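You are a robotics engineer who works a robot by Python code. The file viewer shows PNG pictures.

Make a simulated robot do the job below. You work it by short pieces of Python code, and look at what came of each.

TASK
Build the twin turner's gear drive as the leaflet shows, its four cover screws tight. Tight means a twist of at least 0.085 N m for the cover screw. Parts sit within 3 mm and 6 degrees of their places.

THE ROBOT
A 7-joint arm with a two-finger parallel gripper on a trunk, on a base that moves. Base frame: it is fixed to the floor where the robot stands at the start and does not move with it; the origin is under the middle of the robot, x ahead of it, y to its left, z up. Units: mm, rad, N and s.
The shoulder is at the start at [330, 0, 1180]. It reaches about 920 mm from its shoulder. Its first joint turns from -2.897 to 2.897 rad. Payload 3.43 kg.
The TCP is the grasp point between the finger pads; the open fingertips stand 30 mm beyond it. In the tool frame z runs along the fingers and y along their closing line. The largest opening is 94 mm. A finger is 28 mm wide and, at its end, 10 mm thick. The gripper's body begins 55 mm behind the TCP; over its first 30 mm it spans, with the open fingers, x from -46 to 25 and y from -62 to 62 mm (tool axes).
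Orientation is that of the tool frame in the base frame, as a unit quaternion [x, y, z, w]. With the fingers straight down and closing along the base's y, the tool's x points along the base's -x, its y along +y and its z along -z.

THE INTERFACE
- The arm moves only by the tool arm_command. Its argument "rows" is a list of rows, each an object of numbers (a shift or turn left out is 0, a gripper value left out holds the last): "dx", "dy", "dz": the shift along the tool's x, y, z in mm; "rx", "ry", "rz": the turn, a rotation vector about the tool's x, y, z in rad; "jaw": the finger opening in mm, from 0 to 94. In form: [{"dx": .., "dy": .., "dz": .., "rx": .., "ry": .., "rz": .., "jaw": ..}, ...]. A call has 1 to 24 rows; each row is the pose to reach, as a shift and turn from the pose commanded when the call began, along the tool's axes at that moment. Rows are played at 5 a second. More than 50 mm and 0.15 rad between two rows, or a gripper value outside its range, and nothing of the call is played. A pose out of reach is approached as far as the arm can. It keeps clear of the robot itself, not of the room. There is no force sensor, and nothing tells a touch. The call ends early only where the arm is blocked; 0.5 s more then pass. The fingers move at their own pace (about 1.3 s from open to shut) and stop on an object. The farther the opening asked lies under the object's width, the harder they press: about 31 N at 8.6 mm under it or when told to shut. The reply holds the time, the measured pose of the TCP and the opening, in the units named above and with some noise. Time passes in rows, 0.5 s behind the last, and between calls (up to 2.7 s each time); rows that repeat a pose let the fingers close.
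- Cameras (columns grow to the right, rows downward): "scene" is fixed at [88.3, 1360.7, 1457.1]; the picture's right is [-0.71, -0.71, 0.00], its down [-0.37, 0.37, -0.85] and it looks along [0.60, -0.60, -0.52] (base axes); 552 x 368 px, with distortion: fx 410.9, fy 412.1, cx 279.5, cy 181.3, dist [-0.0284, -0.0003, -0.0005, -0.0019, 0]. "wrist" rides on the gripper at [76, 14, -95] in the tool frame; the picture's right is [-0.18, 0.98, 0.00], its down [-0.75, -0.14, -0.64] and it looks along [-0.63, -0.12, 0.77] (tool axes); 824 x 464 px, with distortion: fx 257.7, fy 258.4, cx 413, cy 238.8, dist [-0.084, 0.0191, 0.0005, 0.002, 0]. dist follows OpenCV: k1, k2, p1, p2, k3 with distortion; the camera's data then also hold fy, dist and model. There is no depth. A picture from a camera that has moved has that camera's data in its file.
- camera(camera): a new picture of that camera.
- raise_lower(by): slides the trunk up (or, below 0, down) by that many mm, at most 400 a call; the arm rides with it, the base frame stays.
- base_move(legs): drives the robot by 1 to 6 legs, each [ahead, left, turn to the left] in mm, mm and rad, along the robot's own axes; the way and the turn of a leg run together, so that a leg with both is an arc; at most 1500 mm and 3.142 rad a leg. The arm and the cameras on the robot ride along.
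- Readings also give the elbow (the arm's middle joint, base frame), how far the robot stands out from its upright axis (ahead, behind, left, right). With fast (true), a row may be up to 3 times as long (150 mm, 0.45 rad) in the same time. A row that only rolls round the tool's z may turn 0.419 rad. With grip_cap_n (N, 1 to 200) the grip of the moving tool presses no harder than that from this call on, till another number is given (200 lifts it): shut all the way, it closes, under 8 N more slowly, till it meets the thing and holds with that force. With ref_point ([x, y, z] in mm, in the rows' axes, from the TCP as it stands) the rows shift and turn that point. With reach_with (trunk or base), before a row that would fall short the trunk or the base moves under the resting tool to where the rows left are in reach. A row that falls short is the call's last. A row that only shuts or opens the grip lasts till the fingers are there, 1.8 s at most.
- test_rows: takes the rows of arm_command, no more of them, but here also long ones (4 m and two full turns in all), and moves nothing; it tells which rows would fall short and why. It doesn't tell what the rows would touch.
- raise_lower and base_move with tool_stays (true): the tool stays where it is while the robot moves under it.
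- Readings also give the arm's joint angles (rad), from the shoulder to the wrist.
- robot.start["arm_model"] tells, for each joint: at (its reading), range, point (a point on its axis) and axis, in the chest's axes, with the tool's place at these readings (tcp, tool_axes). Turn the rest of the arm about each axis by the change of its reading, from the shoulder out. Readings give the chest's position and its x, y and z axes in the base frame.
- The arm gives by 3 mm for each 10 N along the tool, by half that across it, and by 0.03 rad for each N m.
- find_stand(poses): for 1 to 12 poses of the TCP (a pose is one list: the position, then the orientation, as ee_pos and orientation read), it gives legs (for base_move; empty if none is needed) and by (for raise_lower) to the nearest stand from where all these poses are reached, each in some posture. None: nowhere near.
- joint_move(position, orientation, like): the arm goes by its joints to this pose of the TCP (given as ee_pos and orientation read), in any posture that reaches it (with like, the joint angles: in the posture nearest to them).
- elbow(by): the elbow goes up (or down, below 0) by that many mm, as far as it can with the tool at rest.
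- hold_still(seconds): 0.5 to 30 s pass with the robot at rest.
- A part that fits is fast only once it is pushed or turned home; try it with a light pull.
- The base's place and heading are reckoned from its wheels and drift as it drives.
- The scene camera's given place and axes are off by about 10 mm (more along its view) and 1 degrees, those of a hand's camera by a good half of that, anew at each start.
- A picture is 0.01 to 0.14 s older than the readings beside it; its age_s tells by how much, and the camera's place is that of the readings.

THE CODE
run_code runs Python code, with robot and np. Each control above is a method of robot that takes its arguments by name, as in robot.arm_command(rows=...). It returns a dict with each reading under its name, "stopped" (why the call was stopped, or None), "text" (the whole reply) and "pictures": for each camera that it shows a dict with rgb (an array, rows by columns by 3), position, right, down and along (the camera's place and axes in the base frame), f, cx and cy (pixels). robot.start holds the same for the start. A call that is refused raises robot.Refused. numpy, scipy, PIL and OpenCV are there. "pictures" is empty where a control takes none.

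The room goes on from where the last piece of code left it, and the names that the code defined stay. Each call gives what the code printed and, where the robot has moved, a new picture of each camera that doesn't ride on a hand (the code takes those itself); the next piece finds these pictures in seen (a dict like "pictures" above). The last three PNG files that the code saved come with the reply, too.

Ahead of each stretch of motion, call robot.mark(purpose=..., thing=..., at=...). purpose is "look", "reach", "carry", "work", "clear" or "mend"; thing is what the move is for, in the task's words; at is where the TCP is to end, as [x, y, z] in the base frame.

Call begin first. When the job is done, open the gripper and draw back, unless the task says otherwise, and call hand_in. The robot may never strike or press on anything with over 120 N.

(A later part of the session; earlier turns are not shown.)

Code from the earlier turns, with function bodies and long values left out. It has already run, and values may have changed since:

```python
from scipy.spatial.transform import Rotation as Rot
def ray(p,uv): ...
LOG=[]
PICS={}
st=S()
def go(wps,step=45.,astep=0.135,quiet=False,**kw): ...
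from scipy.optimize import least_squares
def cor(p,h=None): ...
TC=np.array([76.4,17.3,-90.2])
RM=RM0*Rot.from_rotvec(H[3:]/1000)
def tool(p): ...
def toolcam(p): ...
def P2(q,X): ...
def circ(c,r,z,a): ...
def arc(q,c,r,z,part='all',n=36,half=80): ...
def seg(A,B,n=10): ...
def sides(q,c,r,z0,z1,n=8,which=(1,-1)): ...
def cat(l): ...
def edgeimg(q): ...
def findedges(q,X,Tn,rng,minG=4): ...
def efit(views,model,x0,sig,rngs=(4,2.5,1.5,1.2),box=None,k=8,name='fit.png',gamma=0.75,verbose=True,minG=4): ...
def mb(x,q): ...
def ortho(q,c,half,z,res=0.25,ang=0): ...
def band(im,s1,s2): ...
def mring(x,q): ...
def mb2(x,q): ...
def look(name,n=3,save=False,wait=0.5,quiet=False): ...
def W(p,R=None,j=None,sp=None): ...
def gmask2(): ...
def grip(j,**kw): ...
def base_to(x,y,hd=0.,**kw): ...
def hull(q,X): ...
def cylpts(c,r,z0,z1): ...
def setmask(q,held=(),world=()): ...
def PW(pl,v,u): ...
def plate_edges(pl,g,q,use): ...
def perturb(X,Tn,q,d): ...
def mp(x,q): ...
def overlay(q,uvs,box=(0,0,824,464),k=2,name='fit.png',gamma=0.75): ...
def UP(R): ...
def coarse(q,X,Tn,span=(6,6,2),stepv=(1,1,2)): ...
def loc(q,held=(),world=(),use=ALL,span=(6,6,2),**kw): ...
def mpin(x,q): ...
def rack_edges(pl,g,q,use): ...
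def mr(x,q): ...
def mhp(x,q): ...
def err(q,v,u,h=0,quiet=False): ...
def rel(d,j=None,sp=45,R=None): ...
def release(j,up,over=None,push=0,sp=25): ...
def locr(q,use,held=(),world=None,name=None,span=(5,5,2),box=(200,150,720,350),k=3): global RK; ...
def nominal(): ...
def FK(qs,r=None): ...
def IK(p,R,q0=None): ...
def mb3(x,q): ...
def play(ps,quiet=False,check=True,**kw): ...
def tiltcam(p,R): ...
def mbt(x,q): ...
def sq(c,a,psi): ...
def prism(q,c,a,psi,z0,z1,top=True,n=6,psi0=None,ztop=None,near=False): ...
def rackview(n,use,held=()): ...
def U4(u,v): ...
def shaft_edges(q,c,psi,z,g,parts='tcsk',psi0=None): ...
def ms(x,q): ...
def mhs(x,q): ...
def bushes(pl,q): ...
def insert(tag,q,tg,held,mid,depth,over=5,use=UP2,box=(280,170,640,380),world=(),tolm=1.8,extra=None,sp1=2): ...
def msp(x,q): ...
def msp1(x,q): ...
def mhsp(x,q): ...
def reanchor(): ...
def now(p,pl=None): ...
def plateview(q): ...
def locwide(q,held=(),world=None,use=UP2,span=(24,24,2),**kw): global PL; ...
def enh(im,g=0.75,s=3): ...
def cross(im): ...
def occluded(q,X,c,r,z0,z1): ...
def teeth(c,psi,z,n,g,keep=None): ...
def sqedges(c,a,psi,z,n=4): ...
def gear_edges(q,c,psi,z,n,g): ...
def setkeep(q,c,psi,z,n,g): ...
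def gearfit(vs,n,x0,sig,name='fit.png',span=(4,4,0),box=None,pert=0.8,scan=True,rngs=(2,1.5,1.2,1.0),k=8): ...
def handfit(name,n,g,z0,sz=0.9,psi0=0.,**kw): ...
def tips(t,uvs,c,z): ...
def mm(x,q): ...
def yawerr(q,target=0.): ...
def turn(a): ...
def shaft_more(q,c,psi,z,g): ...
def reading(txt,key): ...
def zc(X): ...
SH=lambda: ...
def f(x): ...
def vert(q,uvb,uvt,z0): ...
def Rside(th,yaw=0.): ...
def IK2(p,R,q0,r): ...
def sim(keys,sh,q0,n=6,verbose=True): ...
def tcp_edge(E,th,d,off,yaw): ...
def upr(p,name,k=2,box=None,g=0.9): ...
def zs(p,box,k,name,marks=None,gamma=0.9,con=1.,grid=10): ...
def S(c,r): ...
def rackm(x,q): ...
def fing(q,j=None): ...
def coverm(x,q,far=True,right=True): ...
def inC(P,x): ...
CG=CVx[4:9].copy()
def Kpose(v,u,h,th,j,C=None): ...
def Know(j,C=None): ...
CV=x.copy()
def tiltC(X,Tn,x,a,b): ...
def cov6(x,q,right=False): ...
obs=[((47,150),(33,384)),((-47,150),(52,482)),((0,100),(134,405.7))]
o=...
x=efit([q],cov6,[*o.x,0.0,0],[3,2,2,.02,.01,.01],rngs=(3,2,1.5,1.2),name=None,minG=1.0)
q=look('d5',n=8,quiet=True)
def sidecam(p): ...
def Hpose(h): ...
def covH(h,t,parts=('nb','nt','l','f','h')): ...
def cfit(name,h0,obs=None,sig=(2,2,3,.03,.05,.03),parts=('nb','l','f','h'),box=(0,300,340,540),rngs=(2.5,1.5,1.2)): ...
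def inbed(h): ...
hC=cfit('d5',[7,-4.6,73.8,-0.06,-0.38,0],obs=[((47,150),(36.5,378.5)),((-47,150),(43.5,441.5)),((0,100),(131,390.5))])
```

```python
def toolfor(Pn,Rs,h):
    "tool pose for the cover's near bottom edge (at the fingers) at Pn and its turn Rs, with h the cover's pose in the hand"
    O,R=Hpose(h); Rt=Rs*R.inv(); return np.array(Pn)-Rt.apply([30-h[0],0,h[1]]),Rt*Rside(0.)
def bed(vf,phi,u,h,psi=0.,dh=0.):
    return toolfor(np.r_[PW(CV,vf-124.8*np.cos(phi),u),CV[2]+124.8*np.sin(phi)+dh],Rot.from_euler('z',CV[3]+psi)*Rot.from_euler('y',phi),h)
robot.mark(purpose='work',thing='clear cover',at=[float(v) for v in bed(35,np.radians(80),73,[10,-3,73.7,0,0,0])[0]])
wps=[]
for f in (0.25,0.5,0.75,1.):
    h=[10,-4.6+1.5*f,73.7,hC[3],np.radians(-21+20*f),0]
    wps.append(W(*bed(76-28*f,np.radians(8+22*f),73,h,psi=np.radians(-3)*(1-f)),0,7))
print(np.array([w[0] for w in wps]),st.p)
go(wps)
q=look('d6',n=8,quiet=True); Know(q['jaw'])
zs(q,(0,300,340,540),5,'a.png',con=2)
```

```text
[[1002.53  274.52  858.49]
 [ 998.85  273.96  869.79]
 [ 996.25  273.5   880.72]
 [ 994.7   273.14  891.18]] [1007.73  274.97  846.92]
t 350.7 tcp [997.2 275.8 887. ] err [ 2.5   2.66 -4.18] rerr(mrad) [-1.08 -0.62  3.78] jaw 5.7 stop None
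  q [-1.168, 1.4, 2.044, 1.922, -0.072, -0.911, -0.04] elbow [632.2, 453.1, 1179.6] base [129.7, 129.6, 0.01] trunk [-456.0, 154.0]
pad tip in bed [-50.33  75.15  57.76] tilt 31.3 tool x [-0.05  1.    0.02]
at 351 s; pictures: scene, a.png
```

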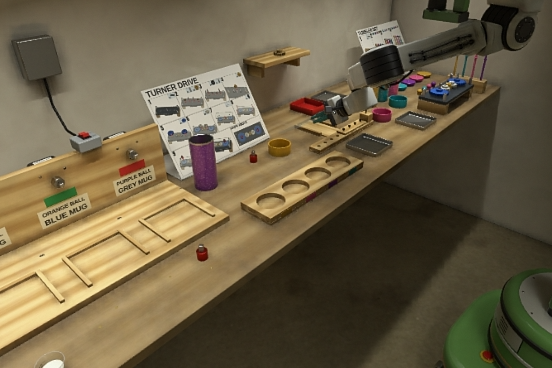

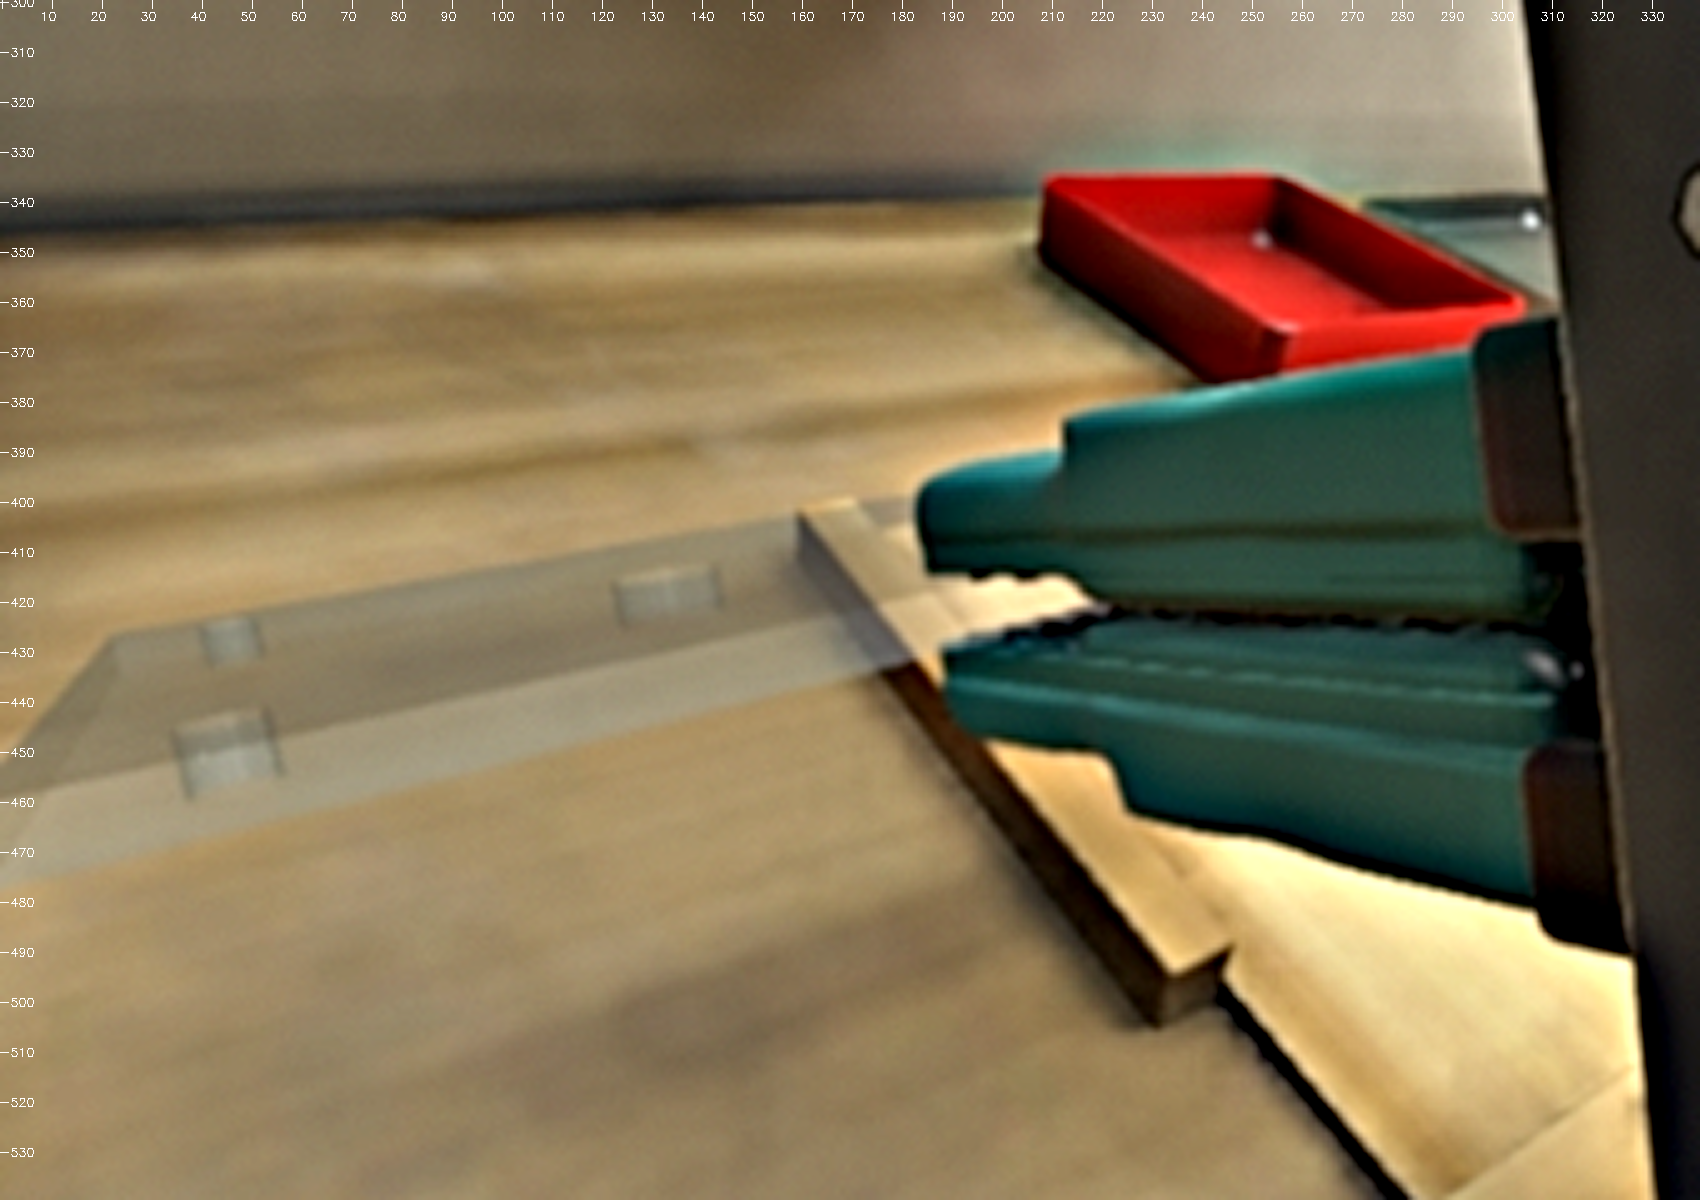

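```python
hC=cfit('d6',[10,-3,73.7,-0.05,0,0],obs=[((47,150),(45.8,428)),((-47,150),(45.5,450.5)),((0,100),(133,418.5))],parts=('nb','nt','l','f')); inbed(hC)
```

```text
fit [10.24 -3.12 73.71 -0.04 -0.04  0.  ] sd [0.73 0.16 0.12 0.   0.   0.  ] med px 0.10 n 87 / 124
d 10.24 z -3.12 u 73.71 yaw/pitch/roll deg [-2.12 -2.04  0.1 ]
far edge at rails [50.  53.1  1.7] [ 51.6 -46.9   1. ] near edge [-59.3  74.6  62.8] corners [ 48.1 167.1   2.4] [  53.5 -160.9    0.3]
at 351 s; pictures: a.png
```

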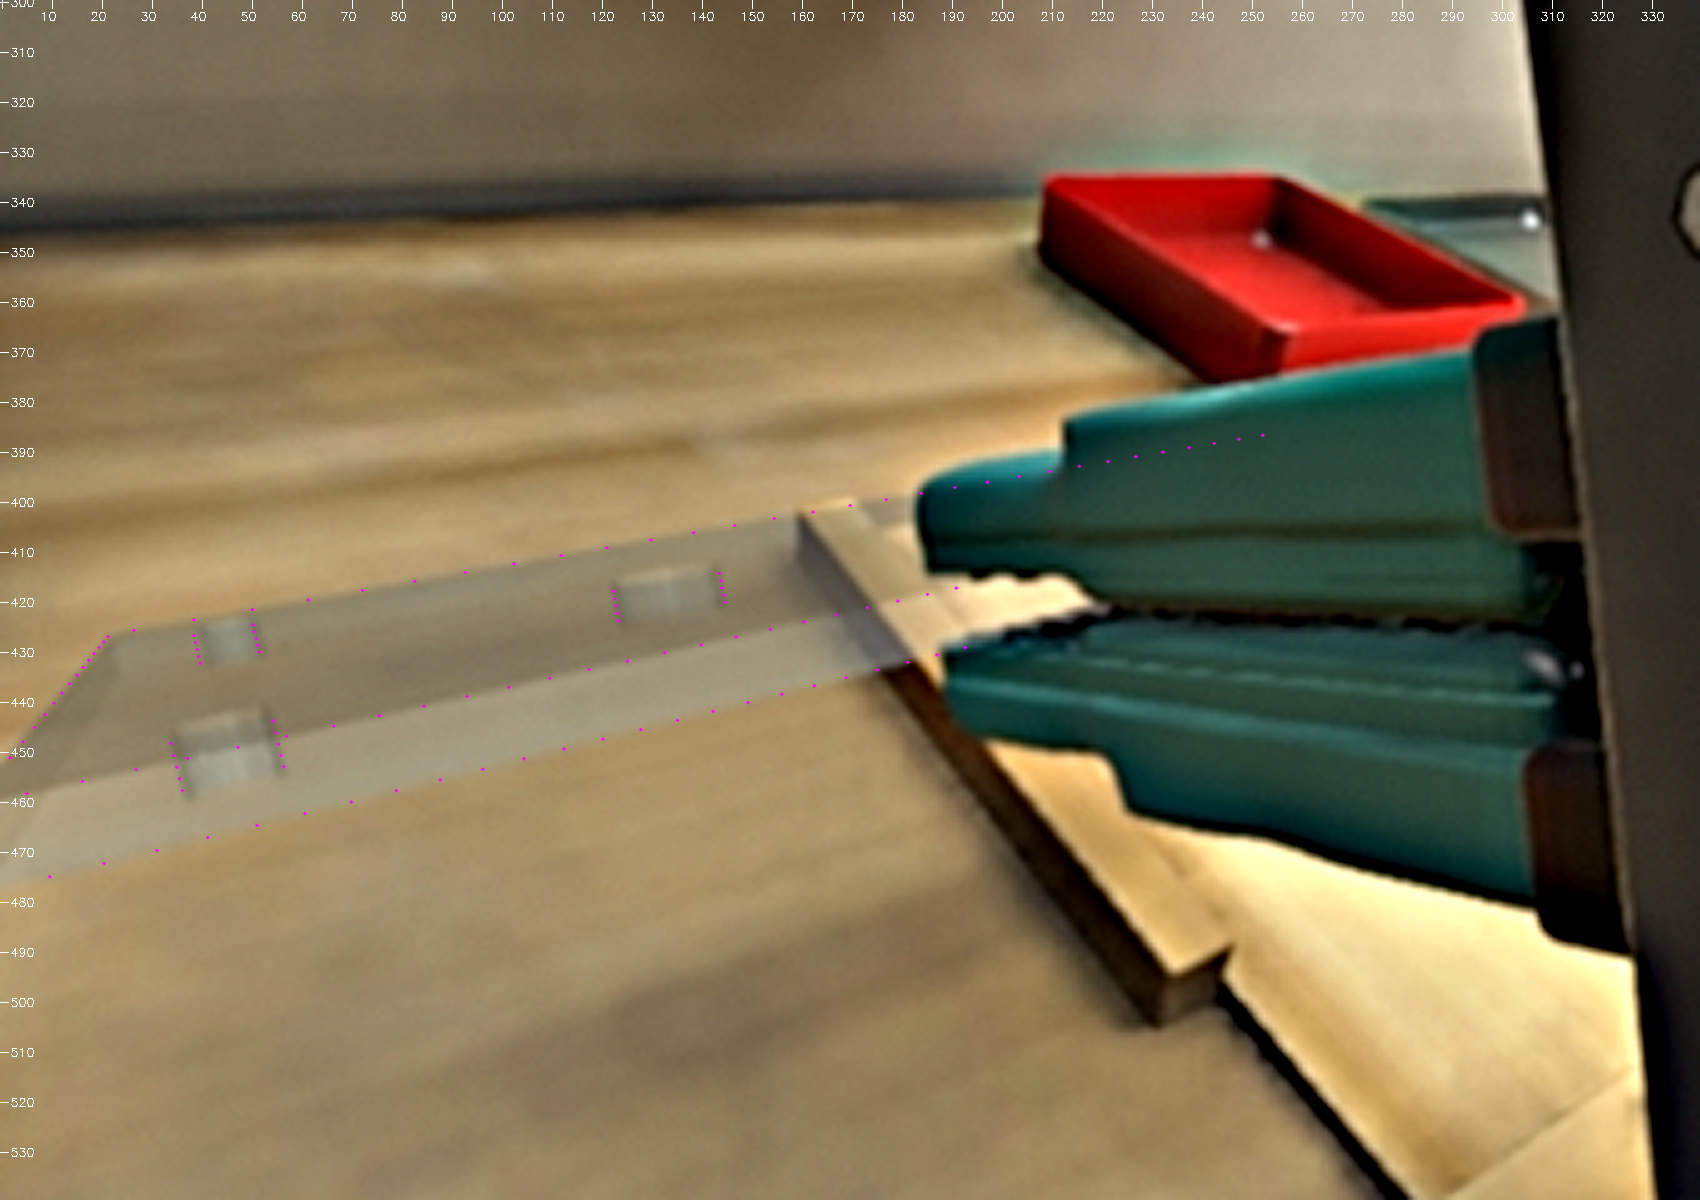

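```python
wps=[]
for f in np.linspace(1/7,1,7):
    h=[10.2,-3.05,73.7,hC[3],np.radians(-1.5*(1-f)),0]
    wps.append(W(*bed(50-15*f,np.radians(30+48*f),74,h,dh=-0.3*f),0,20))
sim([(wps[3][0],wps[3][1]),(wps[-1][0],wps[-1][1])],st.r['chest position'],st.r['joint angles'])
go(wps,astep=0.065)
q=look('d7',n=8,quiet=True); Know(q['jaw'])
hC=cfit('d7',hC*[1,1,1,1,0.2,1],parts=('nb','nt','l','f'),rngs=(4,2.5,1.5,1.2)); inbed(hC); upr('d7','b.png',k=1)
```

```text
[1035.  276.  939.] q [-0.93  1.75  2.13  1.57 -1.2  -0.66  0.55] err 0.0 elbow [ 706.  408. 1307.] J6 [ 928.  260. 1113.] [-0.66 -0.58 -0.47]
[1077.  280.  957.] q [-0.79  1.65  2.03  1.12 -1.73 -1.02  1.17] err 0.0 elbow [ 744.  373. 1274.] J6 [1035.  269. 1158.] [-0.29 -0.95 -0.11]
t 355.6 tcp [1078.3  280.7  954.8] err [ 1.51  0.54 -2.42] rerr(mrad) [ 2.36 -0.58 -2.64] jaw 6.3 stop None
  q [-0.846, 1.288, 1.395, 1.127, -1.134, -1.417, 1.234] elbow [722.4, 377.3, 1163.2] base [129.7, 129.6, 0.009] trunk [-456.0, 154.0]
pad tip in bed [ 11.57  73.68 111.03] tilt 77.9 tool x [-0.    1.    0.04]
fit [ 9.86 -3.34 73.04 -0.04 -0.03  0.  ] sd [1.13 0.19 0.28 0.01 0.   0.  ] med px 0.08 n 39 / 124
d 9.86 z -3.34 u 73.04 yaw/pitch/roll deg [-2.48 -1.83  0.08]
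far edge at rails [38.7 49.5 -0.5] [ 37.9 -50.5  -0. ] near edge [  9.3  73.3 120.7] corners [ 39.7 163.5  -0.9] [  36.9 -164.5    0.4]
at 356 s; pictures: scene, a.png, b.png
```

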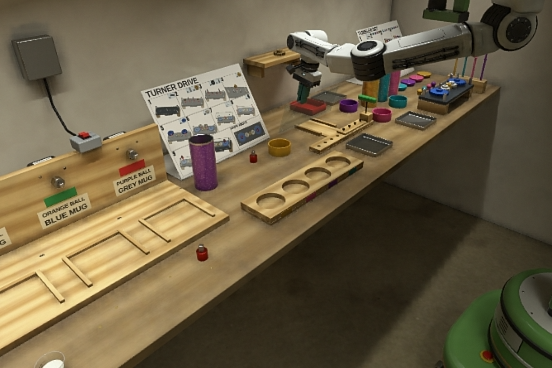

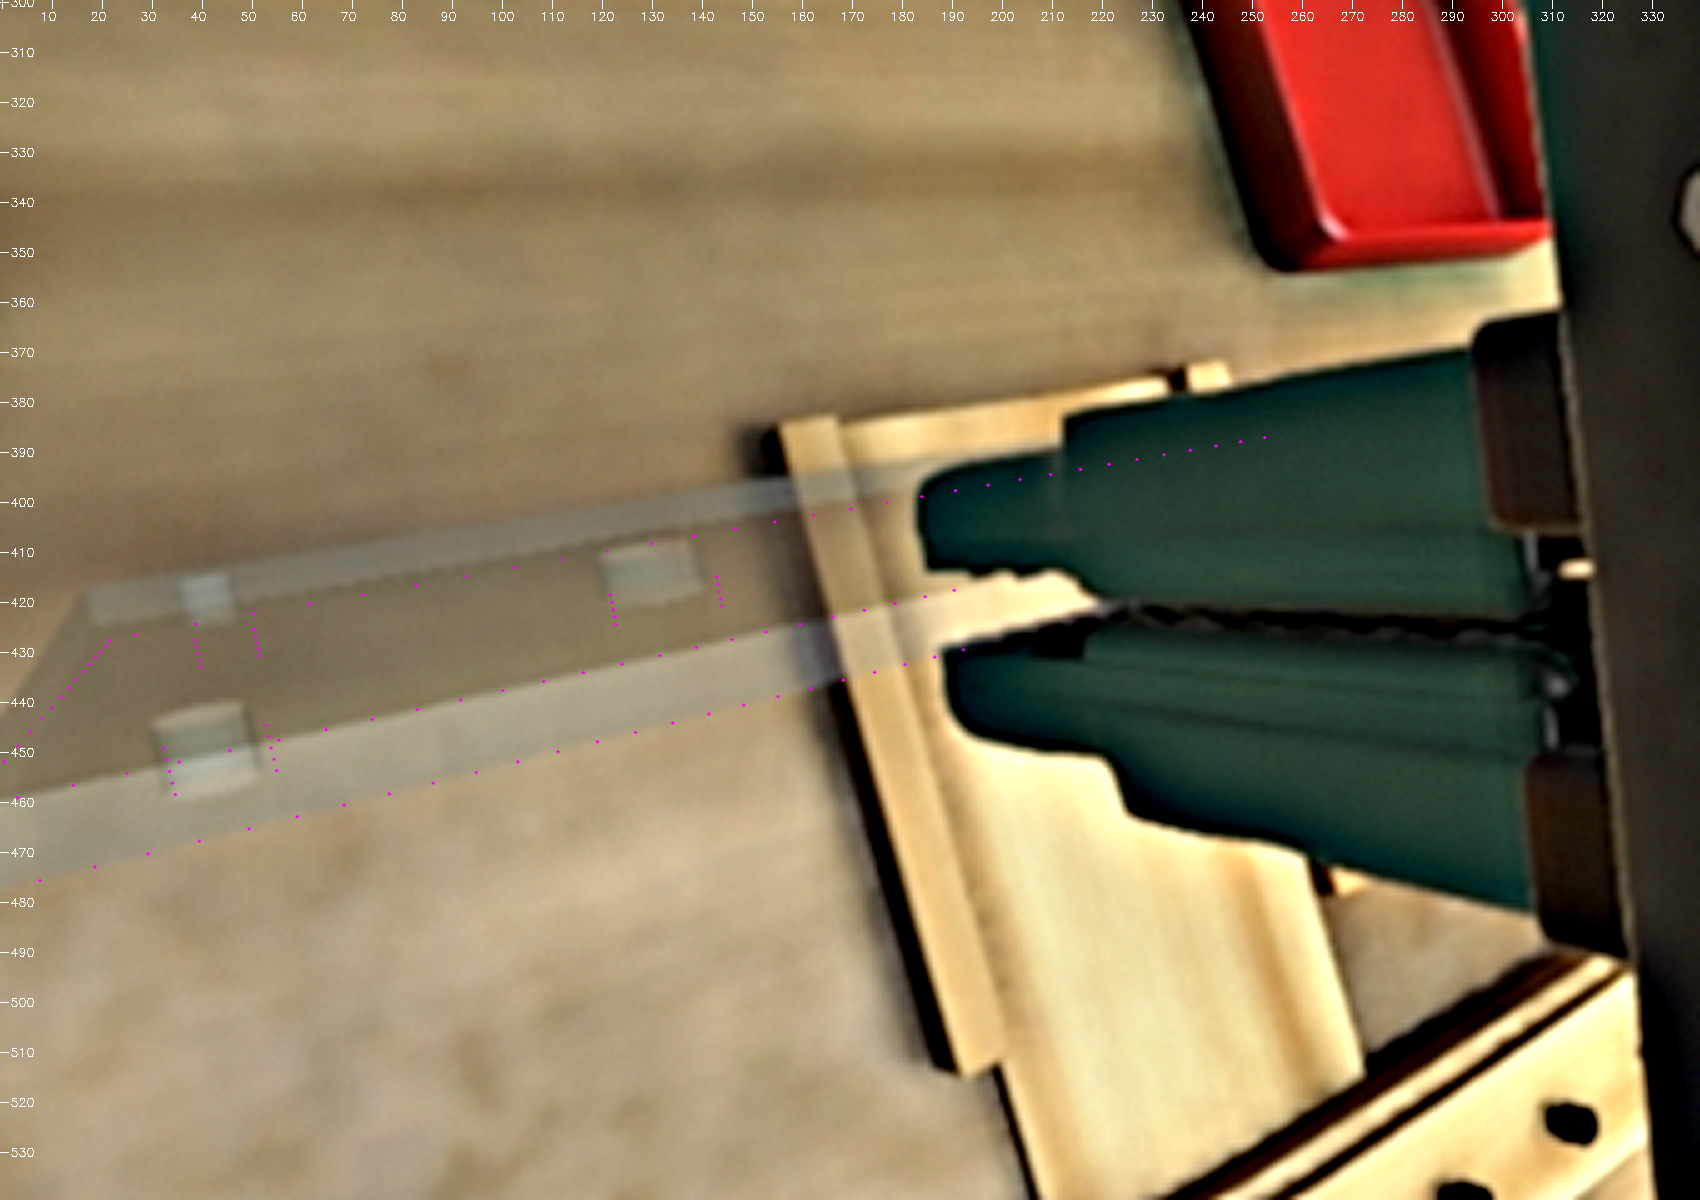

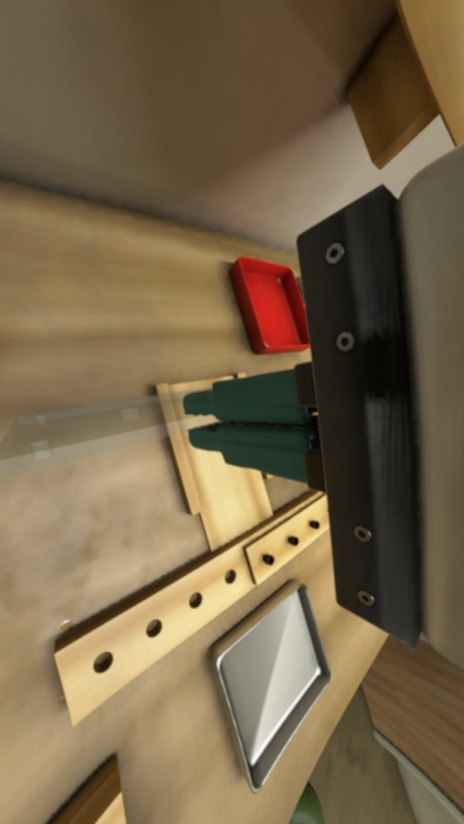

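```python
hC=cfit('d7',[10,-3.3,73,-0.04,-0.1,0],obs=[((47,150),(41.3,419)),((-47,150),(41.3,449.5)),((0,100),(129.5,413.7))],parts=('nb','nt','l','f')); inbed(hC)
```

```text
fit [ 6.87 -3.67 71.63 -0.04 -0.1  -0.  ] sd [0.65 0.14 0.12 0.   0.   0.  ] med px 0.07 n 65 / 124
d 6.87 z -3.67 u 71.63 yaw/pitch/roll deg [-2.25 -5.7  -0.05]
far edge at rails [47.2 51.5 -1.3] [ 46.4 -48.5  -1.2] near edge [  9.6  73.4 117.7] corners [ 48.1 165.5  -1.3] [  45.5 -162.5   -1.2]
at 356 s; pictures: a.png
```

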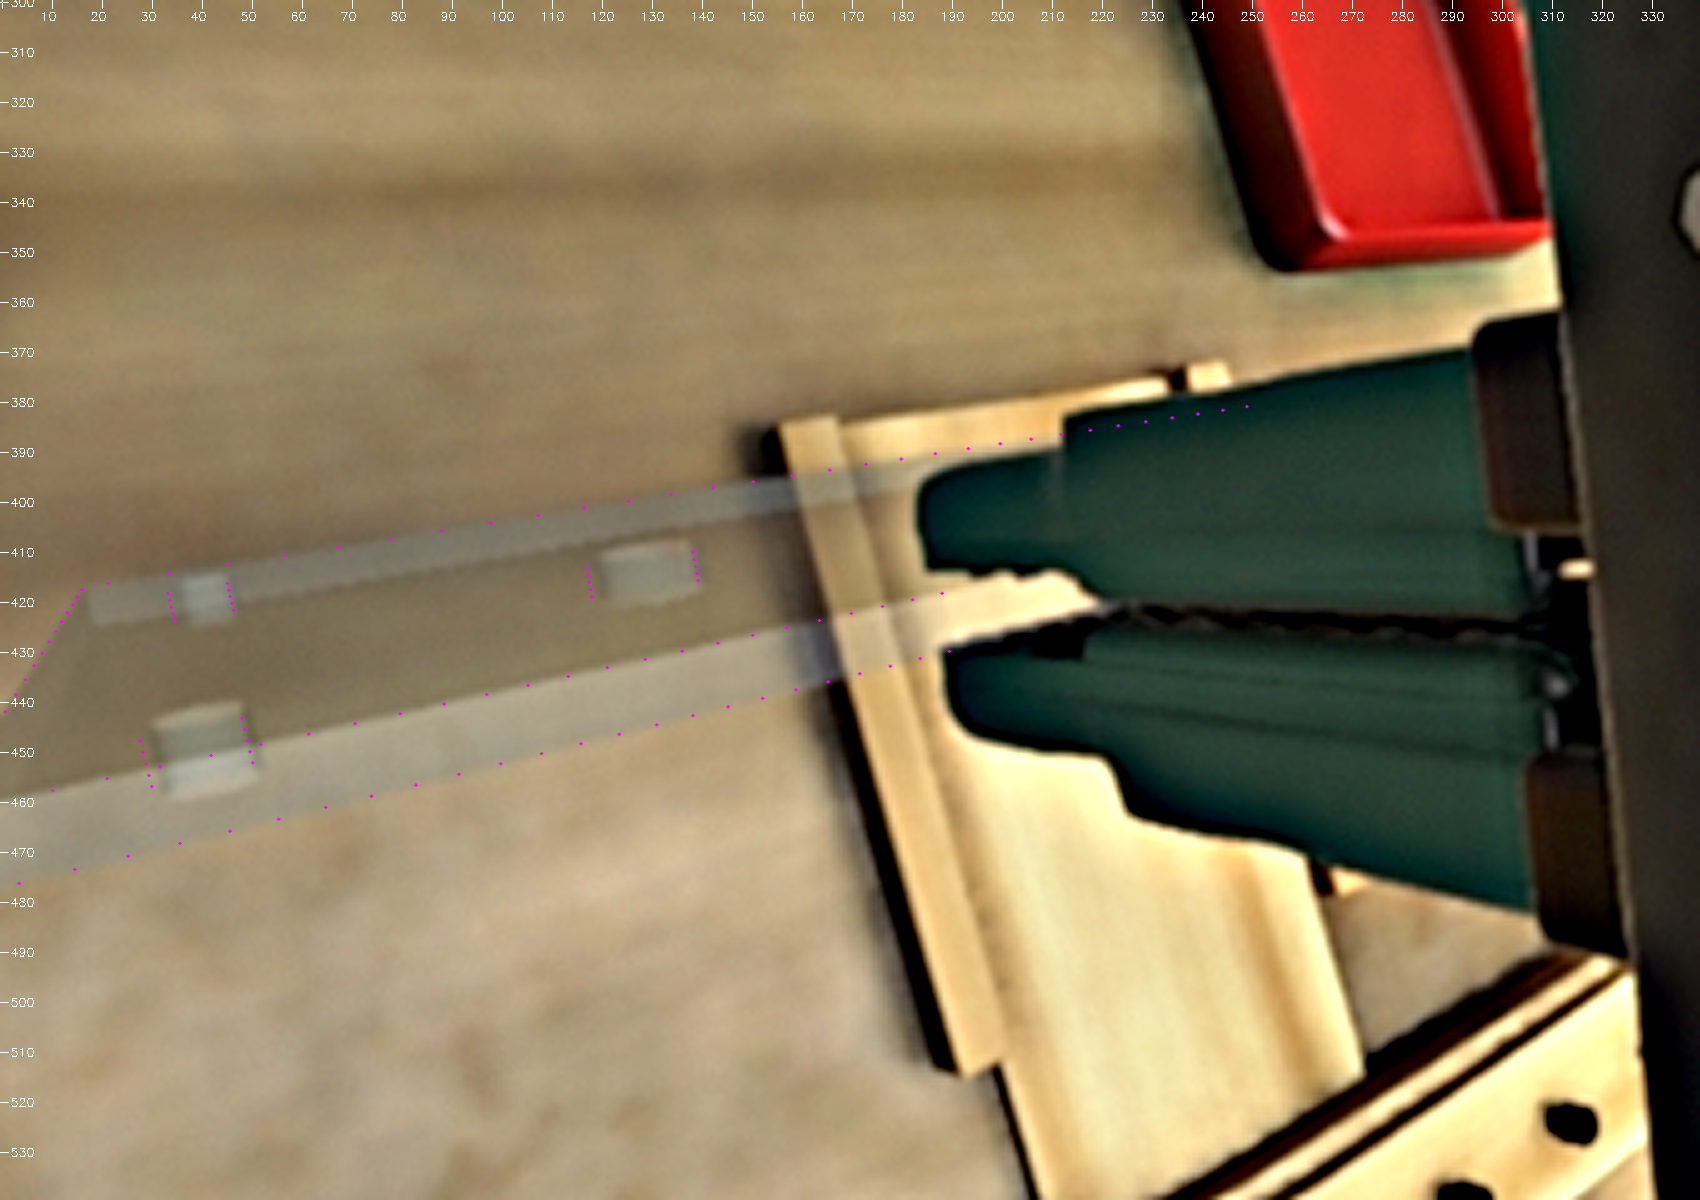

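```python
phi=np.radians(72.6)
h1=[9.5,-5.6,71.6,hC[3]*.7,np.radians(-4),0]
h2=[18,-5.6,60,hC[3]*.3,np.radians(-2),0]
h3=[29.5,-5.6,37,0,np.radians(-1),0]
wps=[W(*bed(46.8,phi,h[2]+1.6,h,psi=-0.008,dh=-1.2),11,6) for h in (h1,h2,h3)]
print(np.array([w[0] for w in wps]),st.p)
robot.mark(purpose='reach',thing='clear cover',at=[float(v) for v in wps[-1][0]])
grip(11,quiet=True)
go(wps,astep=0.03)
q=look('d8',n=8,quiet=True); Know(q['jaw'])
zs(q,(0,300,340,540),5,'a.png',con=2)
```

```text
[[1078.49  280.41  955.33]
 [1080.99  269.39  947.15]
 [1086.02  246.86  936.16]] [1076.79  280.16  957.22]
t 360.6 tcp [1089.   246.   935.8] err [ 2.98 -0.86 -0.36] rerr(mrad) [  5.95 -15.88  -3.11] jaw 7.9 stop None
  q [-0.833, 1.23, 1.391, 1.183, -1.07, -1.325, 1.173] elbow [722.4, 371.4, 1143.9] base [129.8, 129.6, 0.009] trunk [-456.0, 154.0]
pad tip in bed [17.   39.26 91.  ] tilt 73.9 tool x [ 0.  1. -0.]
at 361 s; pictures: scene, a.png
```

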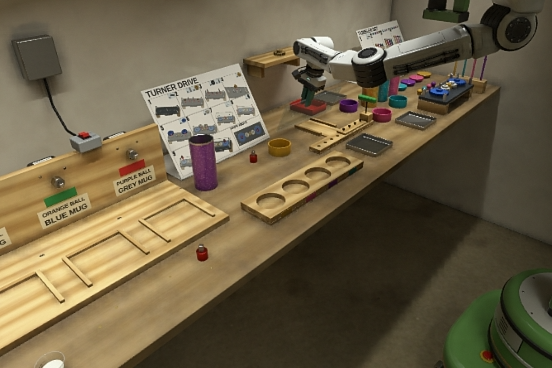

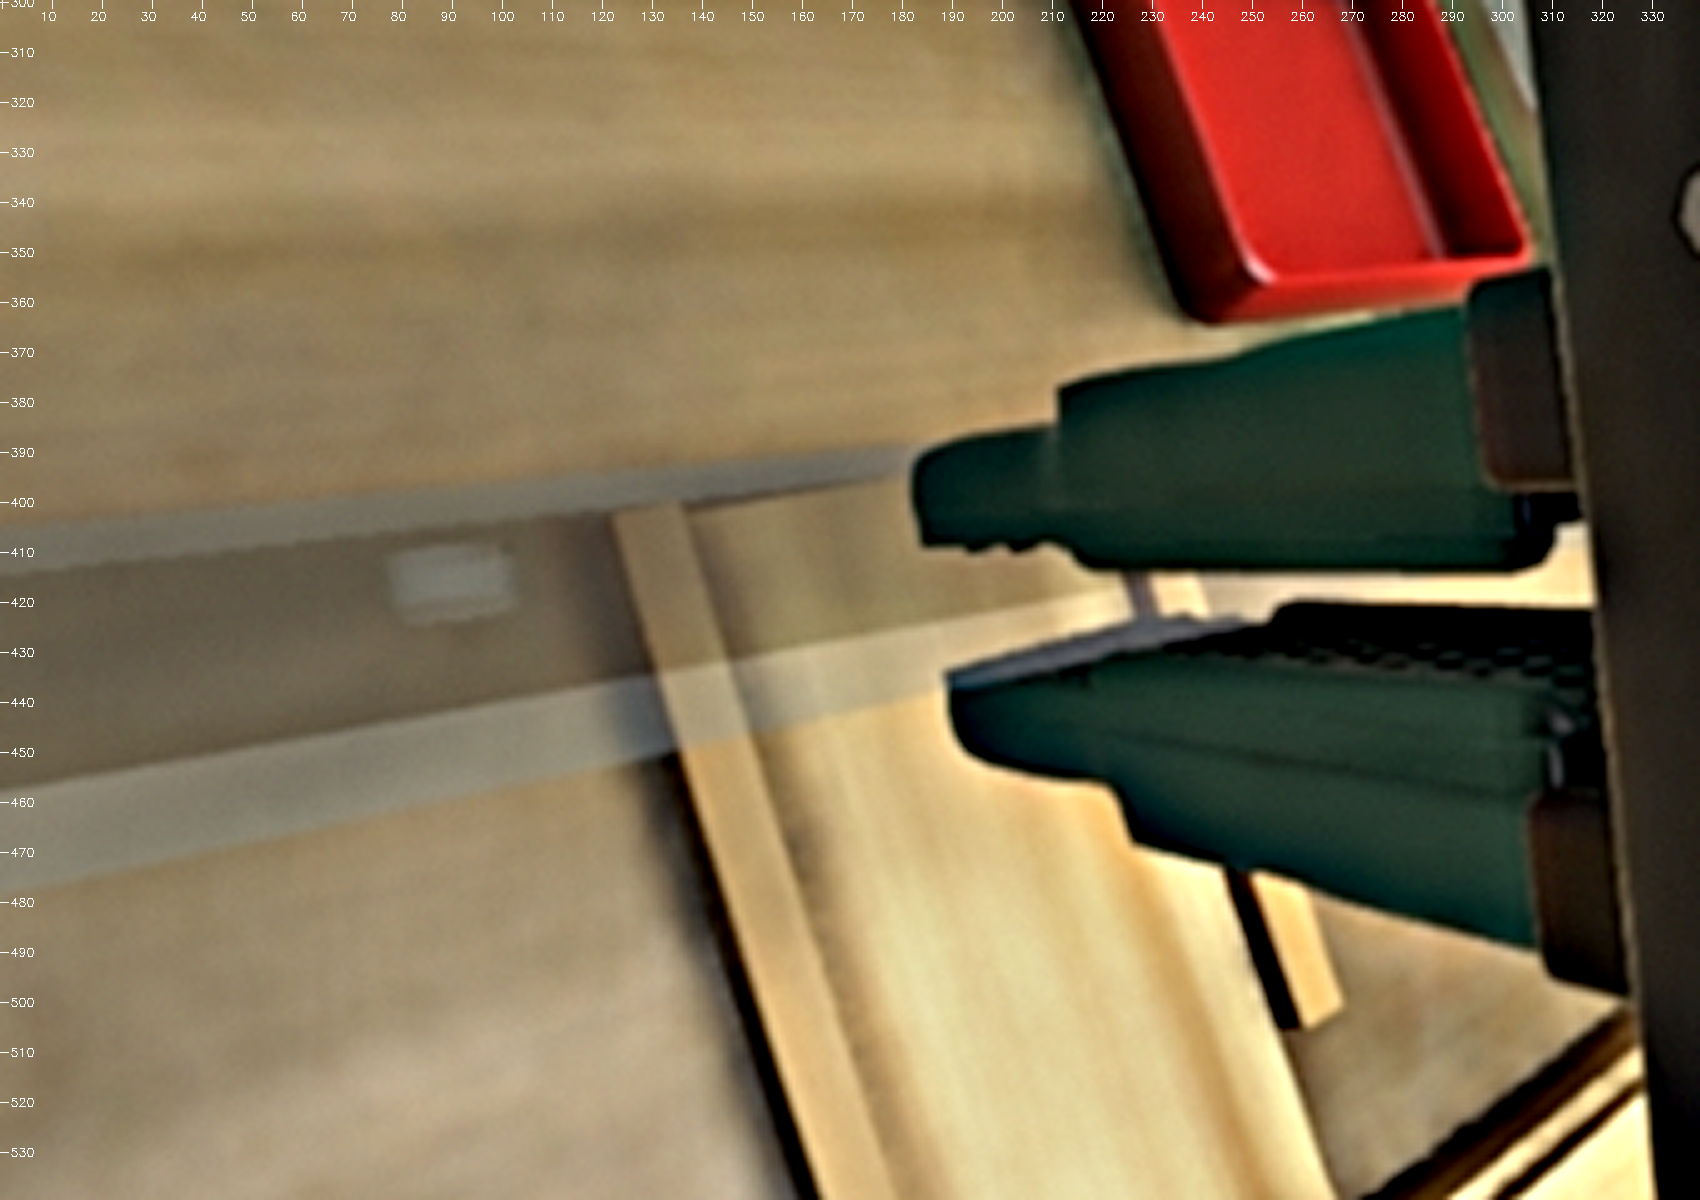

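```python
print(q['jaw'],st.r['grip_width']); print(LOG[-2][:400]); print(LOG[-1][:400])
hC=cfit('d8',[20,-5.6,50,0,-0.15,0],obs=[((0,100),(90,416.5))],sig=(8,1,20,.03,.1,.03),parts=('nb','nt','f'),rngs=(5,4,2.5,1.5,1.2)); inbed(hC); upr('d8','b.png',k=2)
```

```text
11.2 11.2
time: 357.7
ee_pos: [1079.0, 280.9, 955.1]
orientation: [0.672, 0.733, 0.086, 0.057]
grip_width: 11.3
joint angles: [-0.843, 1.286, 1.389, 1.119, -1.141, -1.421, 1.241]
elbow: [725.9, 376.4, 1162.3]
joints allow a turn about the tool's z of: [1.745, -5.585]
trunk travel left (down, up): [-456.0, 154.0]
robot x, y, heading: [129.7, 129.7, 0.01]
stands out: [987.0, 450.0, 323.0, 332.0]
chest positio
time: 360.6
ee_pos: [1089.0, 246.0, 935.8]
orientation: [0.671, 0.726, 0.112, 0.101]
grip_width: 7.9
joint angles: [-0.833, 1.23, 1.391, 1.183, -1.07, -1.325, 1.173]
elbow: [722.4, 371.4, 1143.9]
joints allow a turn about the tool's z of: [1.92, -5.76]
trunk travel left (down, up): [-456.0, 154.0]
robot x, y, heading: [129.8, 129.6, 0.009]
stands out: [990.0, 450.0, 323.0, 332.0]
chest position: [
fit [ 6.52 -5.55 50.35 -0.01 -0.19 -0.01] sd [3.33 0.53 1.64 0.03 0.01 0.01] med px 0.17 n 15 / 108
d 6.52 z -5.55 u 50.35 yaw/pitch/roll deg [ -0.81 -10.89  -0.82]
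far edge at rails [ 71.9  36.7 -13.8] [ 72.1 -63.3 -11.7] near edge [15.2 39.3 97.3] corners [ 71.5 150.7 -16.3] [  72.5 -177.3   -9.2]
at 361 s; pictures: a.png, b.png
```

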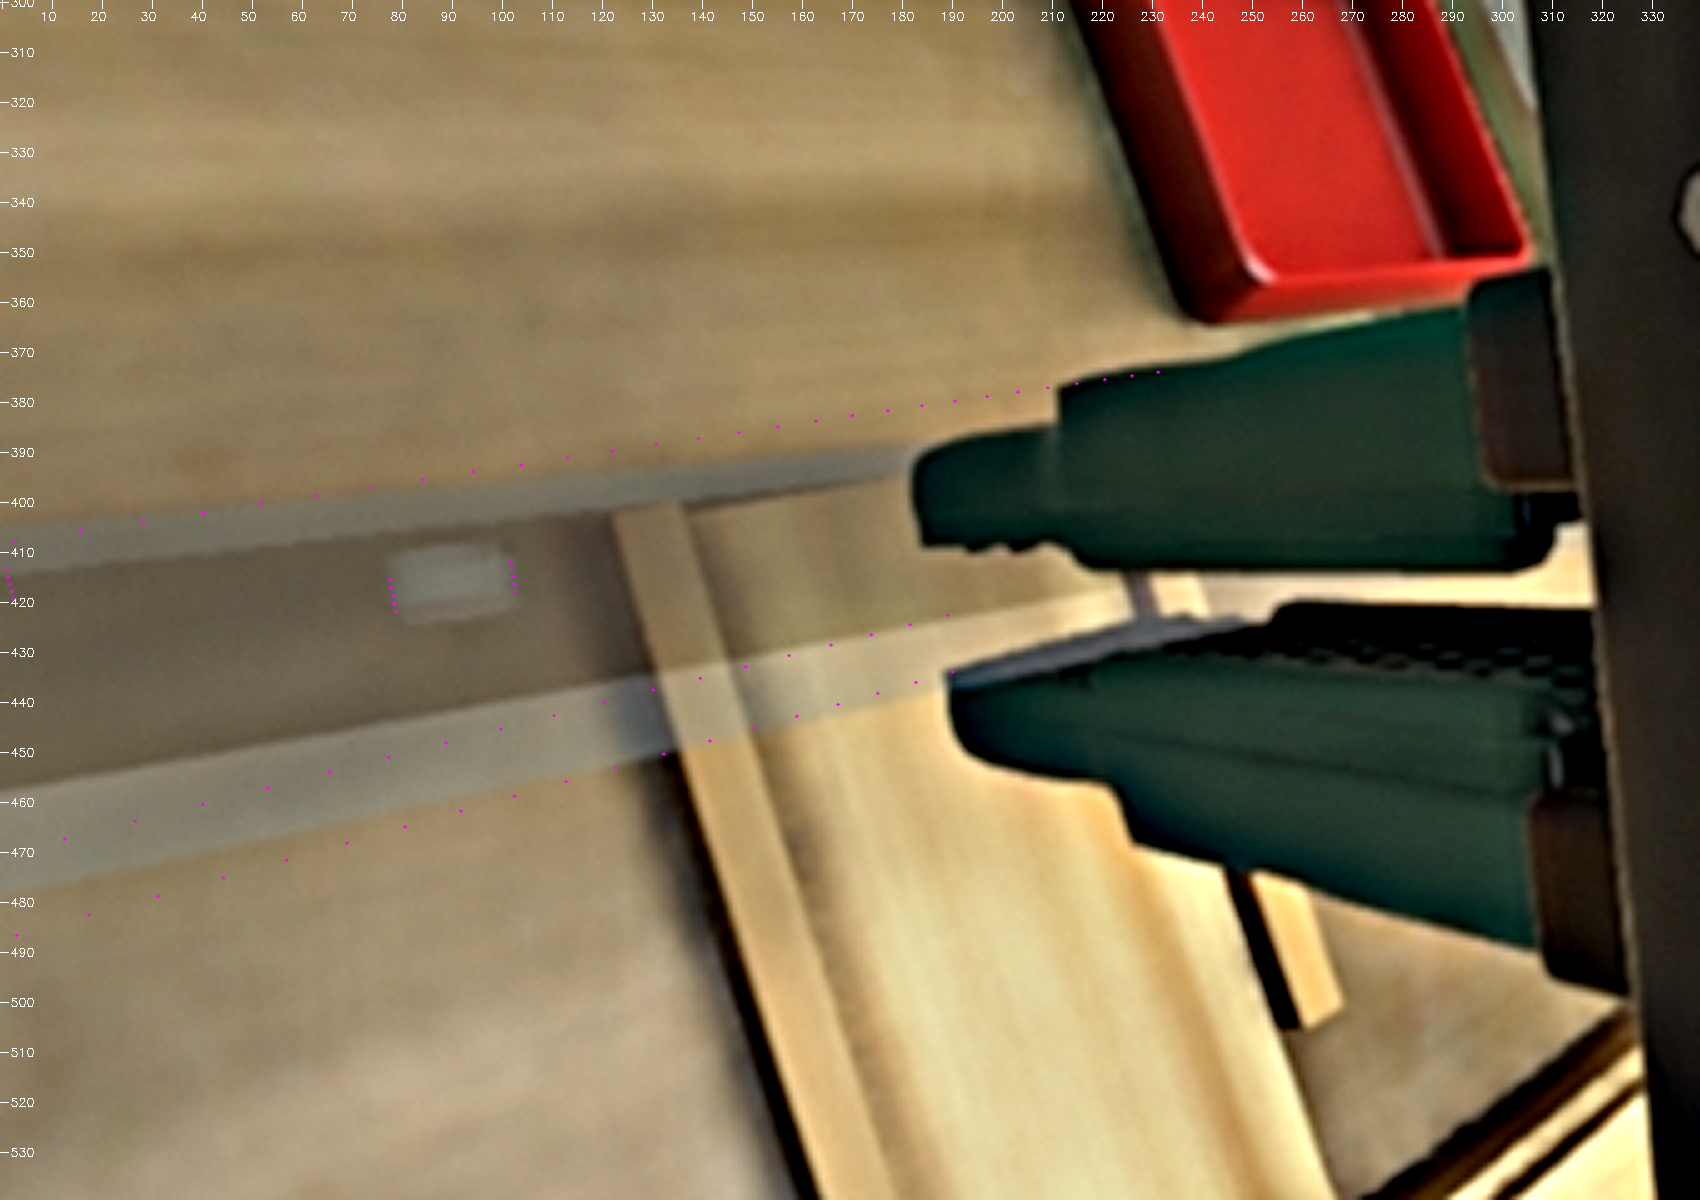

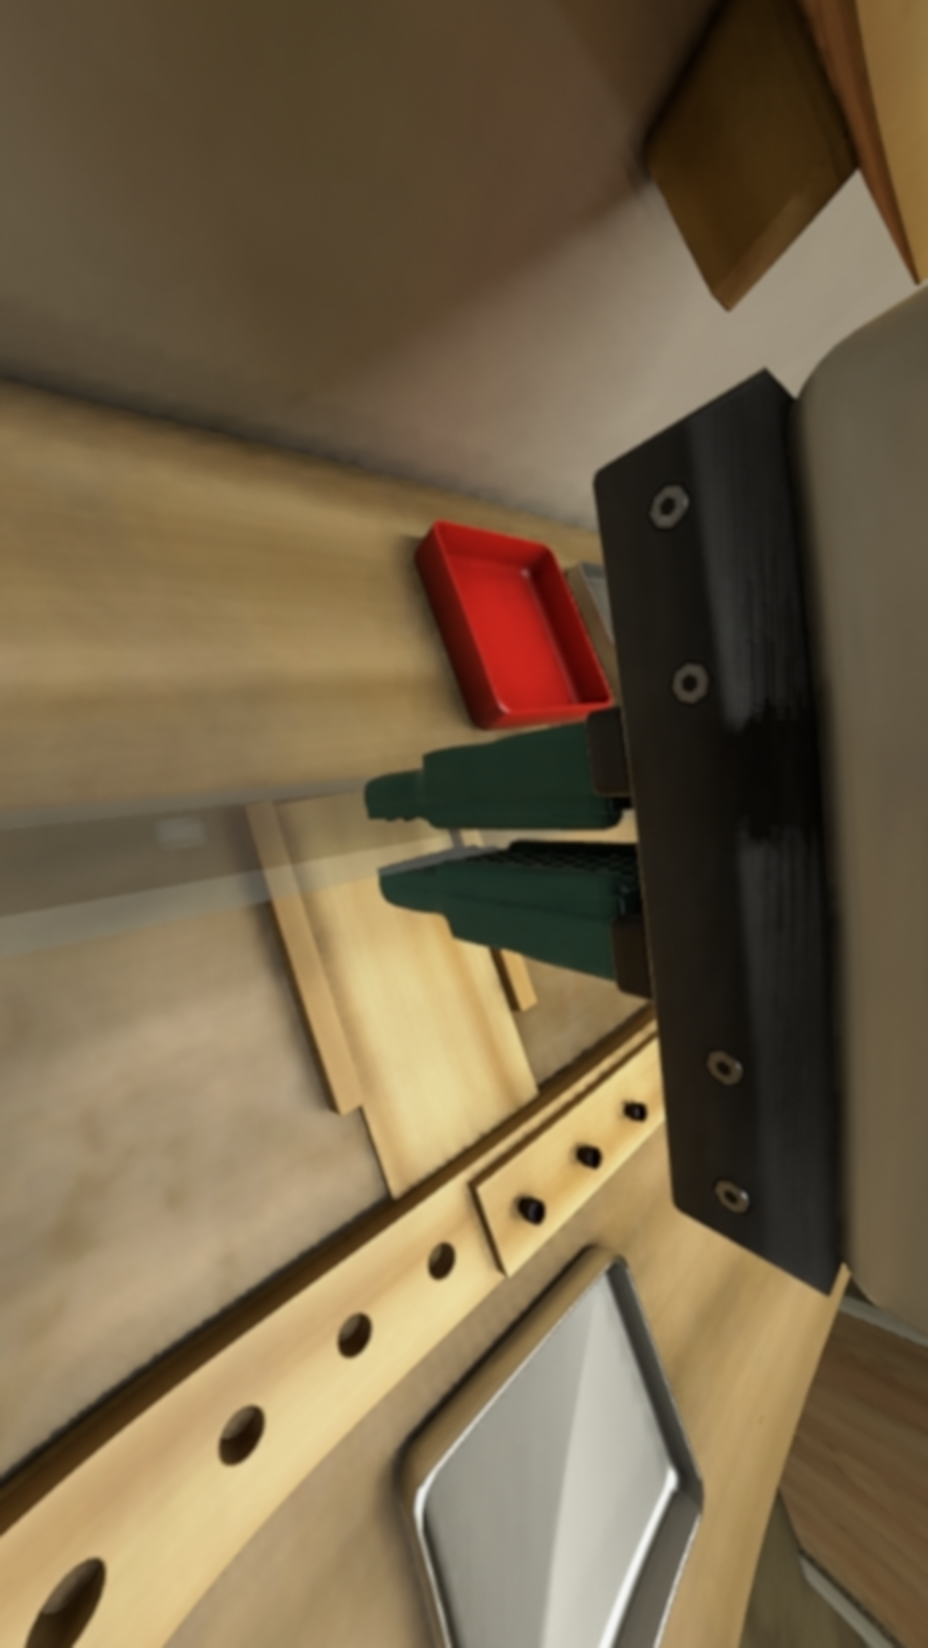

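```python
def linefit(name,h0,lines,obs,sig):
    t=sidecam(name); T,L,Wd=CG[:3]; ED={'nb':(-Wd,0),'nt':(-Wd,T),'fb':(Wd,0),'ft':(Wd,T)}
    def f(h):
        O,R=Hpose(h); r=[]
        for k,pts in lines.items():
            A=O+R.apply([ED[k][0],0,ED[k][1]]); d=R.apply([0,1,0]); n=np.cross(A-t['position'],d); n/=np.linalg.norm(n)
            r+=[258*(n@(ray(t,S(*p))[1]/np.linalg.norm(ray(t,S(*p))[1]))) for p in pts]
        for vu,uv in obs: r+=list(P2(t,(O+R.apply([*vu,3]))[None])[0]-S(*uv))
        return np.r_[r,(h-np.array(h0))/np.array(sig)*.3]
    o=least_squares(f,np.array(h0,float)); print(o.x[:3].round(2),np.degrees(o.x[3:]).round(2),o.fun.round(2)); return o.x
h=linefit('d8',[20,-5.6,45,0,-0.15,0],{'ft':[(2,404.3),(100,396.3),(180,388.8)],'fb':[(2,414.3),(70,407.8),(115,403)],'nt':[(2,457.2),(100,440),(205,419.5)],'nb':[(2,477),(120,453),(185,438.3)]},[((0,100),(90,416.5))],(10,1,20,.05,.1,.05))
hC=cfit('d8',h,sig=(3,1,3,.03,.05,.03),parts=('nb','nt','f','h'),rngs=(2,1.5,1.2)); inbed(hC)
```

```text
[24.43 -4.79 48.16] [ 0.25 -8.11  3.32] [ 0.79  0.04  0.39  0.2  -0.46 -0.52 -0.09 -0.44  0.86  0.57 -0.49 -0.1
  0.53 -0.07  0.13  0.24  0.05  0.03  0.03  0.35]
fit [25.3  -4.73 48.05 -0.01 -0.15  0.05] sd [1.59 0.23 1.21 0.02 0.   0.01] med px 0.08 n 39 / 144
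d 25.30 z -4.73 u 48.05 yaw/pitch/roll deg [-0.76 -8.49  2.94]
far edge at rails [62.7 39.2  2.1] [ 57.2 -60.7   1.4] near edge [ 10.8  39.3 115.6] corners [ 69.1 153.    2.9] [  50.8 -174.5    0.7]
at 361 s; pictures: a.png
```

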